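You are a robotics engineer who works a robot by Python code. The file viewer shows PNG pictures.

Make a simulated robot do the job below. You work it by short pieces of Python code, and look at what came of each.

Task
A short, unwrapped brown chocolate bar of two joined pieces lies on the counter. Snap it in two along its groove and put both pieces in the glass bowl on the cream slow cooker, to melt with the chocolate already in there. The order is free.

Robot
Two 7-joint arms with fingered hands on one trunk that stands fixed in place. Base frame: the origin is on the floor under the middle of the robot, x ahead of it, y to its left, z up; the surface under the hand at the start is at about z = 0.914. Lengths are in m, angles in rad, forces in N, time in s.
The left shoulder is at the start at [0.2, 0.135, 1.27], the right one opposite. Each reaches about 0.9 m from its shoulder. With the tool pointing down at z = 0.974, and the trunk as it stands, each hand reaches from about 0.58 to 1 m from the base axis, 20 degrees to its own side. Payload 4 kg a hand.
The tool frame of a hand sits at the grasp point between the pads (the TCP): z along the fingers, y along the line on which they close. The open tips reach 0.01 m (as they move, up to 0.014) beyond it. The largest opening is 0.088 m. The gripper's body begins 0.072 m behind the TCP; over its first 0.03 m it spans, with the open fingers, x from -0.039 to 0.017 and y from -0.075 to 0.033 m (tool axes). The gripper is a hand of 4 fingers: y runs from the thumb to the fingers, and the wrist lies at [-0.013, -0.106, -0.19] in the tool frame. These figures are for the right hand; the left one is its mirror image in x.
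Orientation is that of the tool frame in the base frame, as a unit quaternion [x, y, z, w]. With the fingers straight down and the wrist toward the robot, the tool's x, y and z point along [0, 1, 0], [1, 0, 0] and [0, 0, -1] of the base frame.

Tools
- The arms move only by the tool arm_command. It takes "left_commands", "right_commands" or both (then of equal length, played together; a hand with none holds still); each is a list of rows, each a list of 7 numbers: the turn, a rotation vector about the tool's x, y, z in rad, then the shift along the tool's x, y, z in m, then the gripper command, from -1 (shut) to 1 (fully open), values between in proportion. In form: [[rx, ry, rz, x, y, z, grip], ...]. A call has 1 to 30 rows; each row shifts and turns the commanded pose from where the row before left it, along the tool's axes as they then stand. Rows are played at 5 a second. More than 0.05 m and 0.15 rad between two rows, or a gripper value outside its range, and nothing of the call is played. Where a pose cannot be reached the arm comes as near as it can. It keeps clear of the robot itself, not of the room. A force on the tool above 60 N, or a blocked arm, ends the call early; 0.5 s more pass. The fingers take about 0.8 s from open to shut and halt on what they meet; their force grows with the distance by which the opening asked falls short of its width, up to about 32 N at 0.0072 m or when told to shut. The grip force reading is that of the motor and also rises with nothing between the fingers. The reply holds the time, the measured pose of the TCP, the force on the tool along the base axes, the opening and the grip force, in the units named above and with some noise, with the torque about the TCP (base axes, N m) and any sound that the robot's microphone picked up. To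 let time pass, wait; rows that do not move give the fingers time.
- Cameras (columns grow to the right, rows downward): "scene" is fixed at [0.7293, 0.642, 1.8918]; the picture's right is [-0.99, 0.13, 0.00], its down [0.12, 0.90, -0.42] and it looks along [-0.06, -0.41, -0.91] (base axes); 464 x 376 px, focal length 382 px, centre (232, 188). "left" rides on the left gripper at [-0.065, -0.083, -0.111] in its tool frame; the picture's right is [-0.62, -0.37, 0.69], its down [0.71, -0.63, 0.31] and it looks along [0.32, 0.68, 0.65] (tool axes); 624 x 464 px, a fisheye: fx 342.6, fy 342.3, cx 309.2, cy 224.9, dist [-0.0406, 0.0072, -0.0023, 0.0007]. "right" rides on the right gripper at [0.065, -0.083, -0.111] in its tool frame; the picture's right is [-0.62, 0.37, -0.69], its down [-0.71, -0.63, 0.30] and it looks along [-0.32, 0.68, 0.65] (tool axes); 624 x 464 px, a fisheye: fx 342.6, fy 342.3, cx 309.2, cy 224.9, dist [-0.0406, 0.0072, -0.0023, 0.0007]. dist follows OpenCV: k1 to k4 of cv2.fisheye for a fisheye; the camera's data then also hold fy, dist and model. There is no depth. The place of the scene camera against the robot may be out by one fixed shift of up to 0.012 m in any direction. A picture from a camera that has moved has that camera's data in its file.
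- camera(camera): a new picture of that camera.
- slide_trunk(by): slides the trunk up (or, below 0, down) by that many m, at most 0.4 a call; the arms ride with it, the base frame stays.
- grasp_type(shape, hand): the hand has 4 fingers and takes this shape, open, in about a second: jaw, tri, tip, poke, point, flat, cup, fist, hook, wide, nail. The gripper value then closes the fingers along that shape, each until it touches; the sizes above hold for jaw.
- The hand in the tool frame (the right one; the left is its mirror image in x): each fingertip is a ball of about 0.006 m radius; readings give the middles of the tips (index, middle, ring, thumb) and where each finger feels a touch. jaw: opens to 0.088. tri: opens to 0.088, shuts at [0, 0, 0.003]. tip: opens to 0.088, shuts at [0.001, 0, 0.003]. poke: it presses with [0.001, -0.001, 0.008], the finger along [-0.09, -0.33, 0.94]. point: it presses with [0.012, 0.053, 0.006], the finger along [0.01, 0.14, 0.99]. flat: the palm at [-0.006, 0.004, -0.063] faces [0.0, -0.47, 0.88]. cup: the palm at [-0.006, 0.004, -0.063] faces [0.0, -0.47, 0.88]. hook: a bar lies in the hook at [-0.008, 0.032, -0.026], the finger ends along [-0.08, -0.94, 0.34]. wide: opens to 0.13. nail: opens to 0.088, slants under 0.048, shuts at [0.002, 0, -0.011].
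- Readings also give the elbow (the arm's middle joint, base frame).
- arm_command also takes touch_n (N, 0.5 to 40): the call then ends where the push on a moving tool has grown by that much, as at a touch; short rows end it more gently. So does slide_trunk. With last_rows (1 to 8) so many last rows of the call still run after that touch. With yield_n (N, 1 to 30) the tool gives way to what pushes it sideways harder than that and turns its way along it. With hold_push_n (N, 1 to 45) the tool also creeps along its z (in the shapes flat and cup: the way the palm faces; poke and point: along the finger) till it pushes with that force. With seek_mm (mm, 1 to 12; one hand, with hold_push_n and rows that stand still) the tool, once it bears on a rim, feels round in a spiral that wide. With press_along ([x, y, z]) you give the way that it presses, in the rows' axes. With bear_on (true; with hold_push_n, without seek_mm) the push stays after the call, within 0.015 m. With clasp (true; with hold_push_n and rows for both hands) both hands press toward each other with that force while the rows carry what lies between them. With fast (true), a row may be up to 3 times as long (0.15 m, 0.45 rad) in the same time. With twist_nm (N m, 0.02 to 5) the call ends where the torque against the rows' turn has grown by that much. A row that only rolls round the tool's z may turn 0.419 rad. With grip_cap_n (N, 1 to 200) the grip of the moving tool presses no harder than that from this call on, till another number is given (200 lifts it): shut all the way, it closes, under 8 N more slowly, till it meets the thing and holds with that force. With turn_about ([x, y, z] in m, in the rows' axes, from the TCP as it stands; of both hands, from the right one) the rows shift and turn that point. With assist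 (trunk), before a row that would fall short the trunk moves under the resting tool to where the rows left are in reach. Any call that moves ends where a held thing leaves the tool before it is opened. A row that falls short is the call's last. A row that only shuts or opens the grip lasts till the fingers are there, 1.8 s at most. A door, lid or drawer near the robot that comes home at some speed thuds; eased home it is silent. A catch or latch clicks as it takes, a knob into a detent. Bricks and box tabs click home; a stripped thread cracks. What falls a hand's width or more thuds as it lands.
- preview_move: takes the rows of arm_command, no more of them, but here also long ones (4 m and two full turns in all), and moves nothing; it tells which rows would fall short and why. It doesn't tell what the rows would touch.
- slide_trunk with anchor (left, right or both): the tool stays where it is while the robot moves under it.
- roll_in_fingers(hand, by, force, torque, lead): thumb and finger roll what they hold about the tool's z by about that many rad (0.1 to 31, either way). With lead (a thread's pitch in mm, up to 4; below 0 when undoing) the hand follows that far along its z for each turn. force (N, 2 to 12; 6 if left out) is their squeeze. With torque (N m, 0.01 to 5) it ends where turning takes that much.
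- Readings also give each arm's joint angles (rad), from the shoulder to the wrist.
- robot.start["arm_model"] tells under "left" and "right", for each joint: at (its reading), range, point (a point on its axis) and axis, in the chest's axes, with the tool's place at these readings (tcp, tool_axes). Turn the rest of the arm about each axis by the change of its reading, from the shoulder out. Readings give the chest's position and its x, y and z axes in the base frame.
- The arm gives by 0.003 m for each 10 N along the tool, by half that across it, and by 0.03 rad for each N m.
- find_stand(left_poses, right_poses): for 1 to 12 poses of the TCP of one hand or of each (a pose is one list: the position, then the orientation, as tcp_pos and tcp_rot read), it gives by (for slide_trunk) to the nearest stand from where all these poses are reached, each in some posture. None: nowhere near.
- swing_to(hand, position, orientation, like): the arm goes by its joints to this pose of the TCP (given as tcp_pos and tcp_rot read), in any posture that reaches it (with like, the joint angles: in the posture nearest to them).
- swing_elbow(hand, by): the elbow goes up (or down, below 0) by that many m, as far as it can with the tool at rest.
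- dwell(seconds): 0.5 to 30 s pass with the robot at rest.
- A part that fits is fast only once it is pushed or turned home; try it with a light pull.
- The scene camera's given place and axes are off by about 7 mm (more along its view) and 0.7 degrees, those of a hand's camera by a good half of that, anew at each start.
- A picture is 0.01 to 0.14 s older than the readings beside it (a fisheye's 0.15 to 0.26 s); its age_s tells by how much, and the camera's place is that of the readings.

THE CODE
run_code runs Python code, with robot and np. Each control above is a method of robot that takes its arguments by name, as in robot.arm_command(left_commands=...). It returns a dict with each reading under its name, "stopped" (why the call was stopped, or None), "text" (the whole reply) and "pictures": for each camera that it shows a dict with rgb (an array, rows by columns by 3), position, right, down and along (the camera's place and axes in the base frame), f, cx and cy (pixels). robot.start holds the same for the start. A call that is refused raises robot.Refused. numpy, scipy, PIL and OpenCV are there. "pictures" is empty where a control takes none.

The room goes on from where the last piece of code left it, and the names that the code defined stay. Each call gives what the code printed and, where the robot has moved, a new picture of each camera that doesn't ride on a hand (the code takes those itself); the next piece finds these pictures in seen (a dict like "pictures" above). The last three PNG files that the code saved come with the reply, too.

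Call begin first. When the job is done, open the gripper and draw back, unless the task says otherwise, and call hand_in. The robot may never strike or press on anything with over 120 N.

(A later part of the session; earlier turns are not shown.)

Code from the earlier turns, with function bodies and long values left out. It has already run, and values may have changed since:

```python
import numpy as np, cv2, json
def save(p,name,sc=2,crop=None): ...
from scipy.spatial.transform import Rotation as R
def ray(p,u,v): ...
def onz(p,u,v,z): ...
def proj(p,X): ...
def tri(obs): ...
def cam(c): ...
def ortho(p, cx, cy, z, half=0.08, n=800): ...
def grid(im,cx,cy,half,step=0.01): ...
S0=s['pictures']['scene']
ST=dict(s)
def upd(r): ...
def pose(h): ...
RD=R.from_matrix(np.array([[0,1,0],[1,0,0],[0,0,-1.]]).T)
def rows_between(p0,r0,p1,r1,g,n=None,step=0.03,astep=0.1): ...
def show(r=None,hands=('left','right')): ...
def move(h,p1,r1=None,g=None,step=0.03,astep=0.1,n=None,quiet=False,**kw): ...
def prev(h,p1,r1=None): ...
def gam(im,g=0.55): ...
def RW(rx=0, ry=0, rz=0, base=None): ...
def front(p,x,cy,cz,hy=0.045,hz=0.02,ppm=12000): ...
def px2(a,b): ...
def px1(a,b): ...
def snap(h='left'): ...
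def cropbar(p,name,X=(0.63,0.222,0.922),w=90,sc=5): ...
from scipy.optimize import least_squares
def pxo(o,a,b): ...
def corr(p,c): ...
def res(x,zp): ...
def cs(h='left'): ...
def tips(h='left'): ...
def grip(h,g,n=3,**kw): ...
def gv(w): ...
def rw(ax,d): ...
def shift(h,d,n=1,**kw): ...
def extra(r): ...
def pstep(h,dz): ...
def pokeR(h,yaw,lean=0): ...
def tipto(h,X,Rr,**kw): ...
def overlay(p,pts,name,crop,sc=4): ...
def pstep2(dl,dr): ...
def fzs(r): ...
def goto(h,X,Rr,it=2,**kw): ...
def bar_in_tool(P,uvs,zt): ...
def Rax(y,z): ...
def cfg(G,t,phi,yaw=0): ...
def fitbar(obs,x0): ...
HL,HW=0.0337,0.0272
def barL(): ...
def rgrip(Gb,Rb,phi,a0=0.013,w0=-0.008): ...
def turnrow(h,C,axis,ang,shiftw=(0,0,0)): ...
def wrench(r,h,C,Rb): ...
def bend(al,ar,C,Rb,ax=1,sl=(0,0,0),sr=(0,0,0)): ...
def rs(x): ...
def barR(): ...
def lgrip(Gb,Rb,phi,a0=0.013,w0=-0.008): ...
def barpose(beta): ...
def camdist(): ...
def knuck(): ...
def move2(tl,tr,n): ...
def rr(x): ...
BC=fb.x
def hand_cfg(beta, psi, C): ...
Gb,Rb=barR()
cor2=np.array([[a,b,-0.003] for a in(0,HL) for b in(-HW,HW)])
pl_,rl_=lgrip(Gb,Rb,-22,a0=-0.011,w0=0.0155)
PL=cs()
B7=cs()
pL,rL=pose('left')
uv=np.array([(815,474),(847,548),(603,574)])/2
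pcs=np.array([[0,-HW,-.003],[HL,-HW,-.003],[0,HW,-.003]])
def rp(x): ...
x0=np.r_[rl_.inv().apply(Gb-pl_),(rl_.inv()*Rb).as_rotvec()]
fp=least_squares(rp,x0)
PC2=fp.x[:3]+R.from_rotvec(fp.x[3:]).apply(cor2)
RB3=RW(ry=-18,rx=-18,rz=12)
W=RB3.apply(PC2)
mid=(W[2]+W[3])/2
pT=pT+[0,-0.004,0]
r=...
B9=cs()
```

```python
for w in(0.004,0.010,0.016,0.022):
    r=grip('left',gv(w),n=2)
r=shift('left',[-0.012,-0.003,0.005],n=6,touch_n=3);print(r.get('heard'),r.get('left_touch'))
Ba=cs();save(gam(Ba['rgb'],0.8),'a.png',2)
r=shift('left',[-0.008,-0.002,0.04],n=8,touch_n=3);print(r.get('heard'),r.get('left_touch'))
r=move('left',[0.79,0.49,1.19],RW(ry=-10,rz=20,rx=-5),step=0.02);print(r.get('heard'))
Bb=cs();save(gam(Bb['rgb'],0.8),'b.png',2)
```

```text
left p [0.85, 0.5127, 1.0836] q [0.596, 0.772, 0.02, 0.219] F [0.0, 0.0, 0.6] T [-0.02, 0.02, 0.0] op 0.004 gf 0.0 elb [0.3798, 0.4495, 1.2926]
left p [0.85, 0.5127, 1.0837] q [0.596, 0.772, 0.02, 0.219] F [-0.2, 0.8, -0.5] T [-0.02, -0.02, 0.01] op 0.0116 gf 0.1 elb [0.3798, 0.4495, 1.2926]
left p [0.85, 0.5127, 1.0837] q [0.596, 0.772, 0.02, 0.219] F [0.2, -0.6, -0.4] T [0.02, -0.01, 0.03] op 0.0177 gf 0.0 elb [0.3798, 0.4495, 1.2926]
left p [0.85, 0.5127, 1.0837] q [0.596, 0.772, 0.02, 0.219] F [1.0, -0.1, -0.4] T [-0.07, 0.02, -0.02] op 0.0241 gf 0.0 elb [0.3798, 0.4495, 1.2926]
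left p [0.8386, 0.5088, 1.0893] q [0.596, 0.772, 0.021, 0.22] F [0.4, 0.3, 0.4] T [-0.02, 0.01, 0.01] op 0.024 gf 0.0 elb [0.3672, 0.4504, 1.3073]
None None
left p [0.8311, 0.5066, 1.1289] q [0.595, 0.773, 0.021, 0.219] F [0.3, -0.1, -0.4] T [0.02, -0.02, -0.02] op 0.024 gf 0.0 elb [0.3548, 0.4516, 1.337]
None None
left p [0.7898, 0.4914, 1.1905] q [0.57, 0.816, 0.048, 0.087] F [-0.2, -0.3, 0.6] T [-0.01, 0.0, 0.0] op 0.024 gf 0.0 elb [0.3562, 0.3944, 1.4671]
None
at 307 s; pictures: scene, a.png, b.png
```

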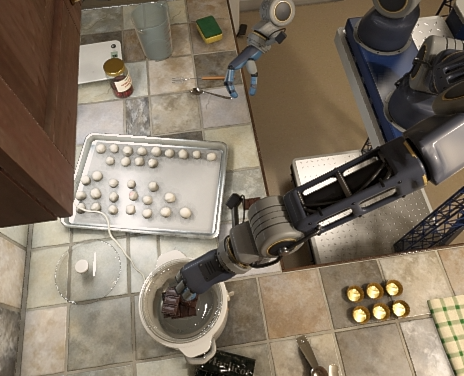

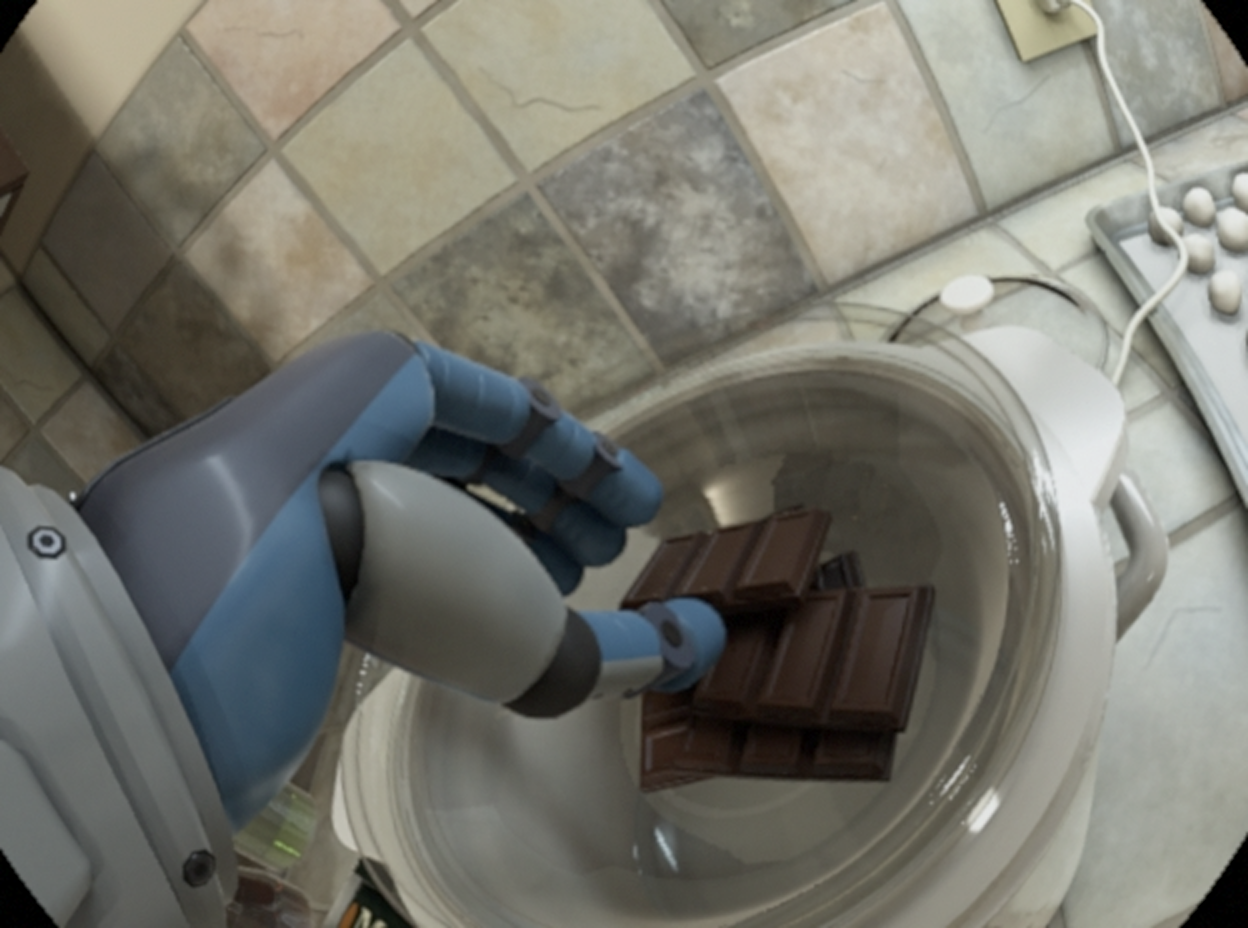

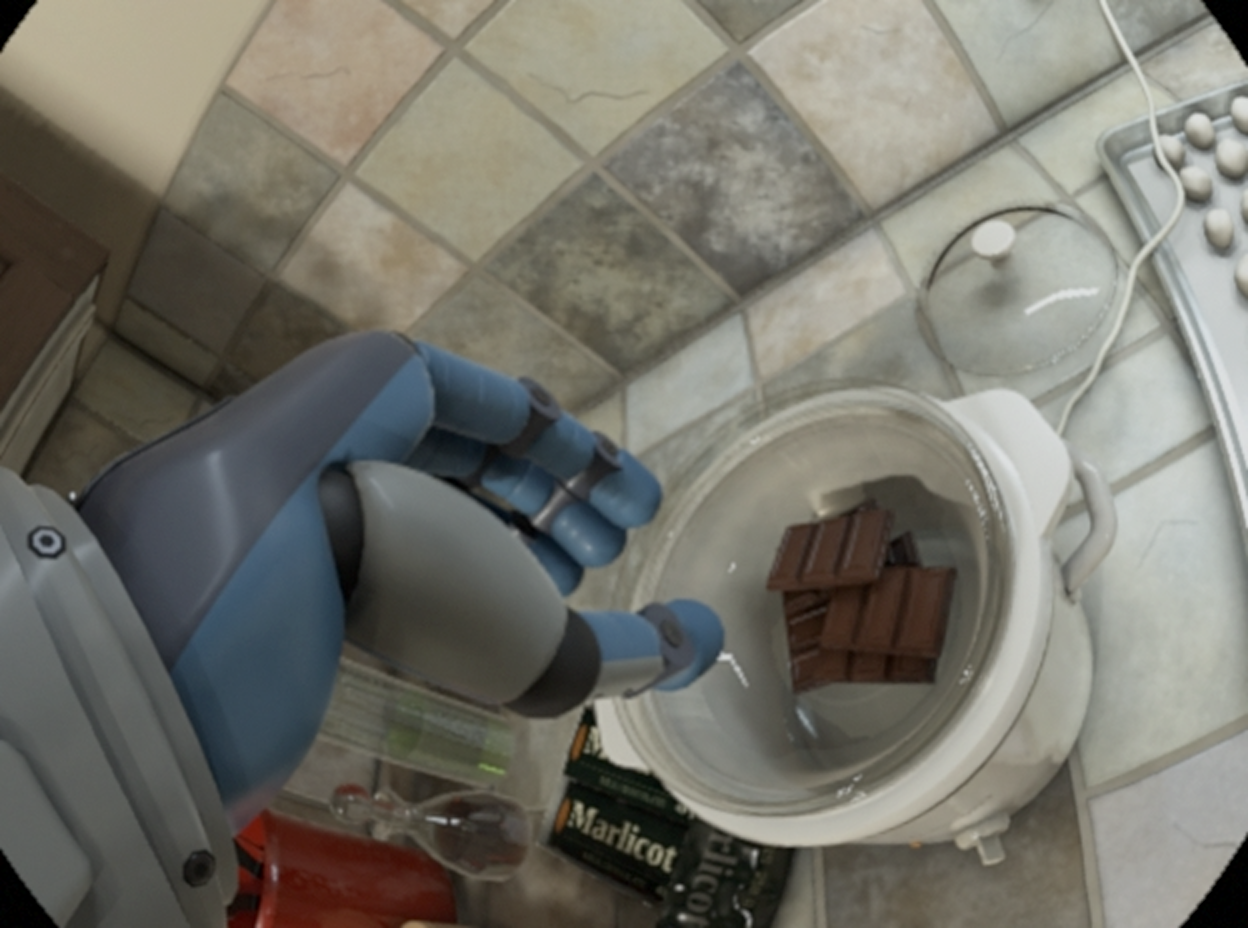

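```python
for a,b in(((832,513),(893,511)),((801,606),(879,581)),((620,606),(767,587)),((934,588),(956,567)),((904,730),(941,656))):
    print(tri([(Ba,a[0]/2,a[1]/2),(Bb,b[0]/2,b[1]/2)]))
move('left',[0.70,0.44,1.24],RW(rz=10),g=1.0,step=0.025)
upd(robot.dwell(seconds=2));Bc=cs()
move('left',[0.58,0.36,1.27],RD,step=0.025)
move('right',[0.60,-0.05,1.22],RD,g=1.0,step=0.025)
upd(robot.dwell(seconds=3));show()
SF=cam('scene');LF=cs()
save(np.concatenate([S0['rgb'][:,:330],SF['rgb'][:,:330]],1),'a.png',2.4)
save(gam(SF['rgb'],0.8),'b.png',7,(125,240,245,376));save(gam(LF['rgb'],0.8),'c.png',2)
```

```text
(array([0.8566266 , 0.46826607, 1.06360825]), [0.00013699541554765805, 0.00013699541554765753])
(array([0.82757195, 0.47961759, 1.06861986]), [0.00047335997094532877, 0.0004733599709454815])
(array([0.83879099, 0.52182804, 1.07912964]), [0.00022485625309971892, 0.00022485625309965728])
(array([0.82349447, 0.45050177, 1.06117298]), [0.0003696456441786228, 0.00036964564417882073])
(array([0.79398336, 0.46529681, 1.05825671]), [0.000645950712544582, 0.0006459507125448635])
left p [0.6999, 0.4396, 1.2378] q [0.642, 0.766, 0.002, -0.002] F [-0.5, -0.4, 0.7] T [0.04, -0.01, 0.0] op 0.0879 gf 0.0 elb [0.2795, 0.3913, 1.5075]
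left p [0.5799, 0.3619, 1.2705] q [0.708, 0.706, 0.0, -0.001] F [-1.0, 0.1, 0.6] T [-0.01, 0.01, 0.0] op 0.0879 gf 0.1 elb [0.1613, 0.3619, 1.5453]
right p [0.6013, -0.0509, 1.2188] q [0.706, 0.708, 0.001, -0.004] F [-0.2, 0.1, 0.1] T [0.0, 0.03, 0.01] op 0.0867 gf 0.0 elb [0.249, -0.08, 1.6248]
left p [0.5798, 0.362, 1.2705] q [0.708, 0.706, -0.001, -0.001] F [-0.7, -0.2, 0.4] T [-0.03, 0.02, -0.02] op 0.0879 gf 0.0 elb [0.1657, 0.3621, 1.546]
right p [0.6014, -0.0509, 1.2189] q [0.706, 0.708, 0.001, -0.004] F [-0.4, 0.5, -0.9] T [-0.01, 0.0, 0.0] op 0.0867 gf 0.0 elb [0.249, -0.08, 1.6248]
at 319 s; pictures: scene, a.png, b.png, c.png
```

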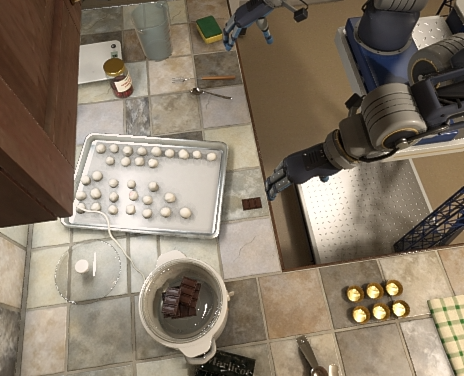

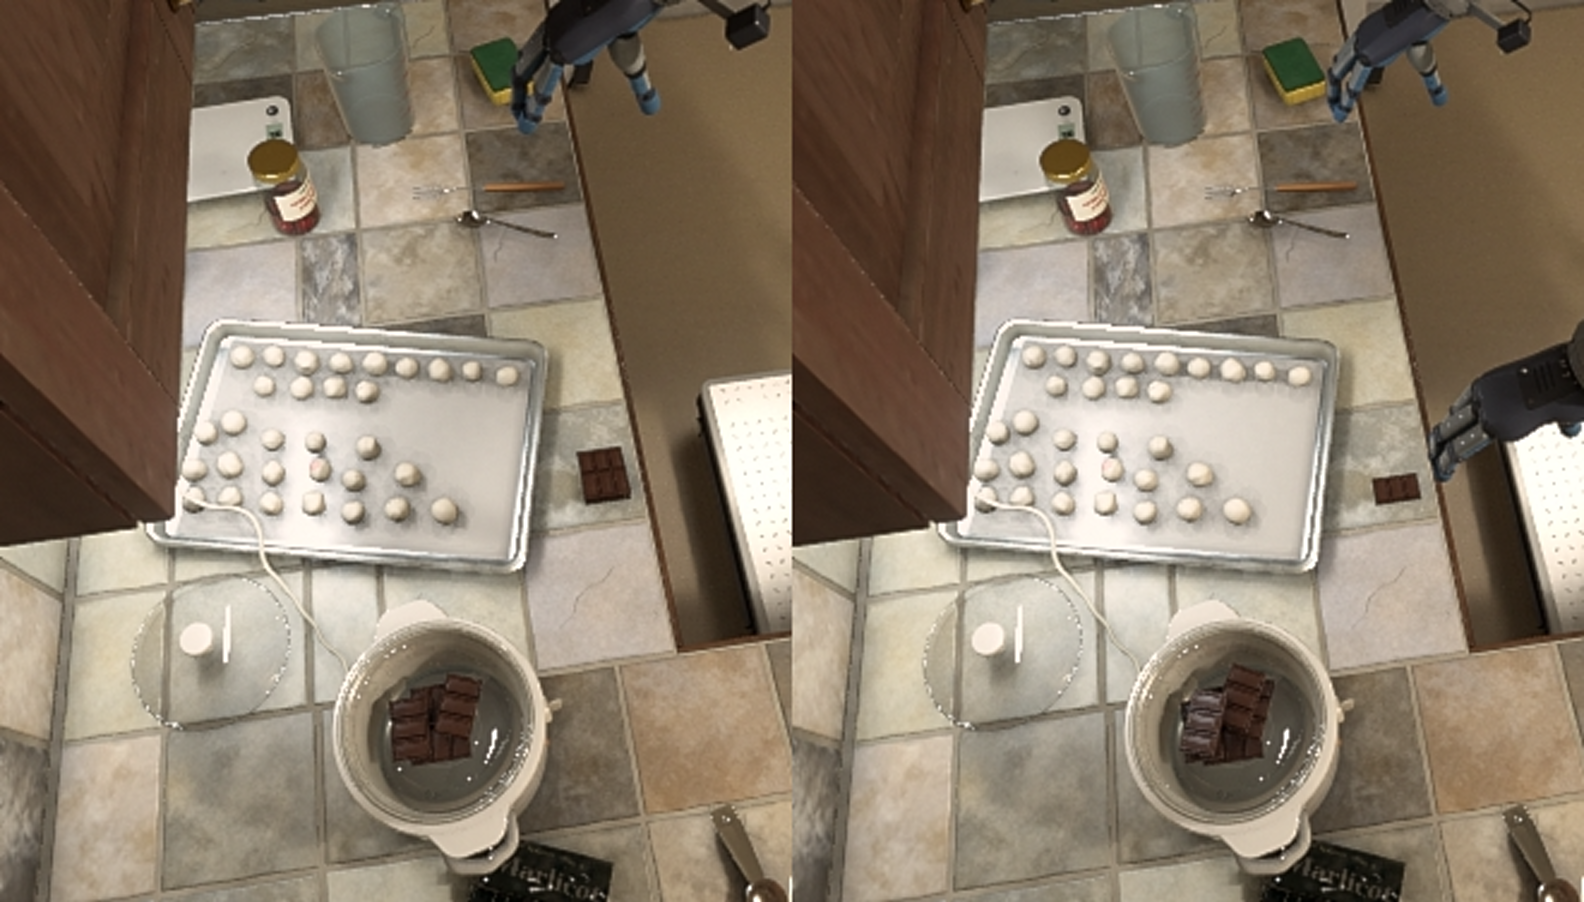

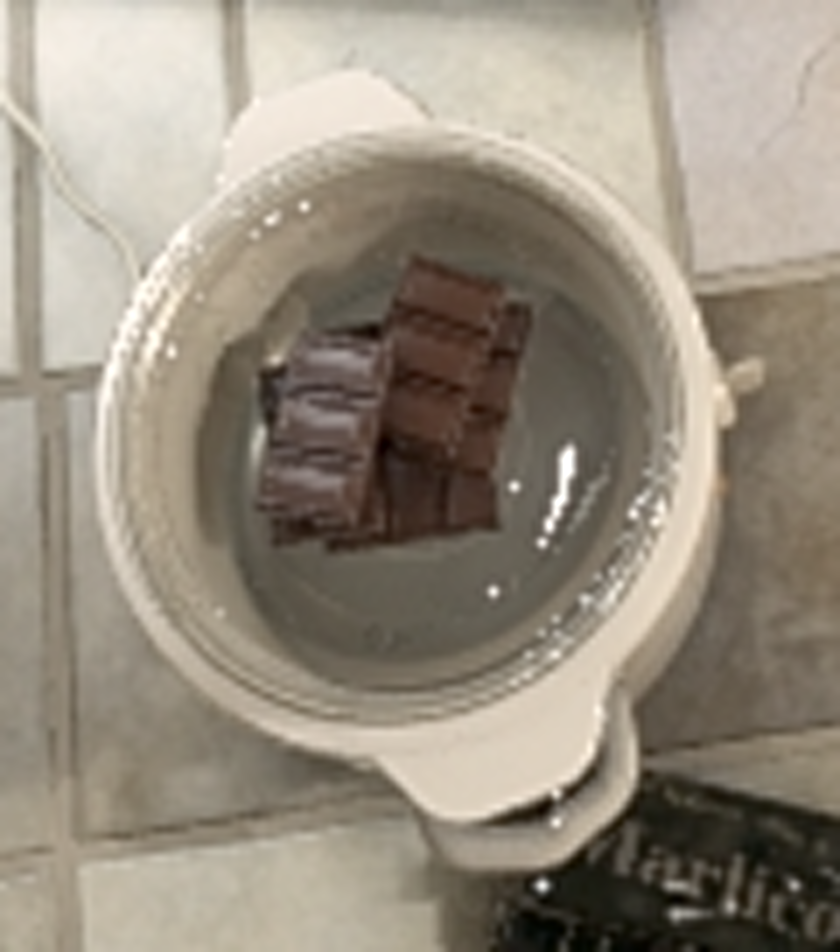

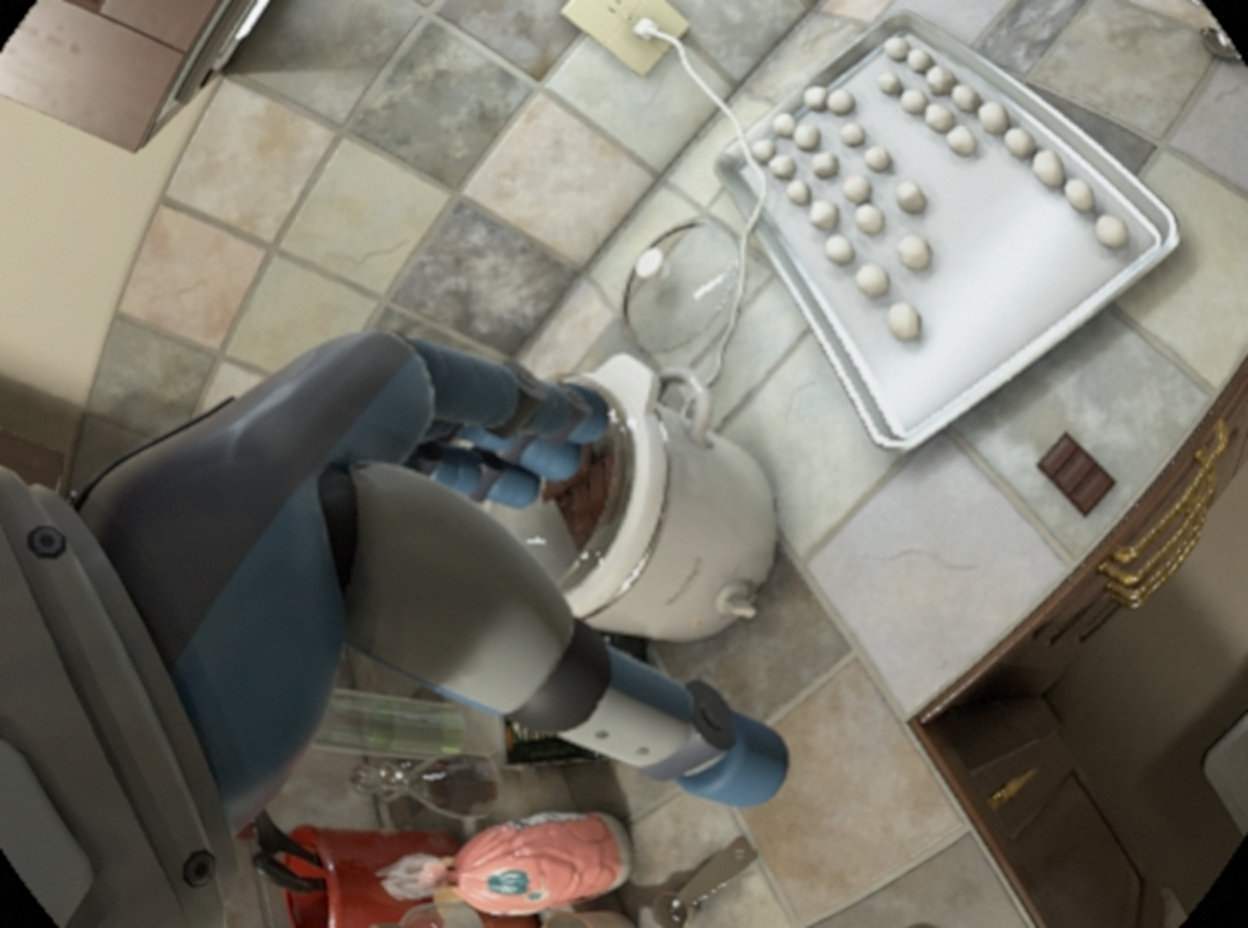

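Request:
hand_in()

```text
Handed in.
```

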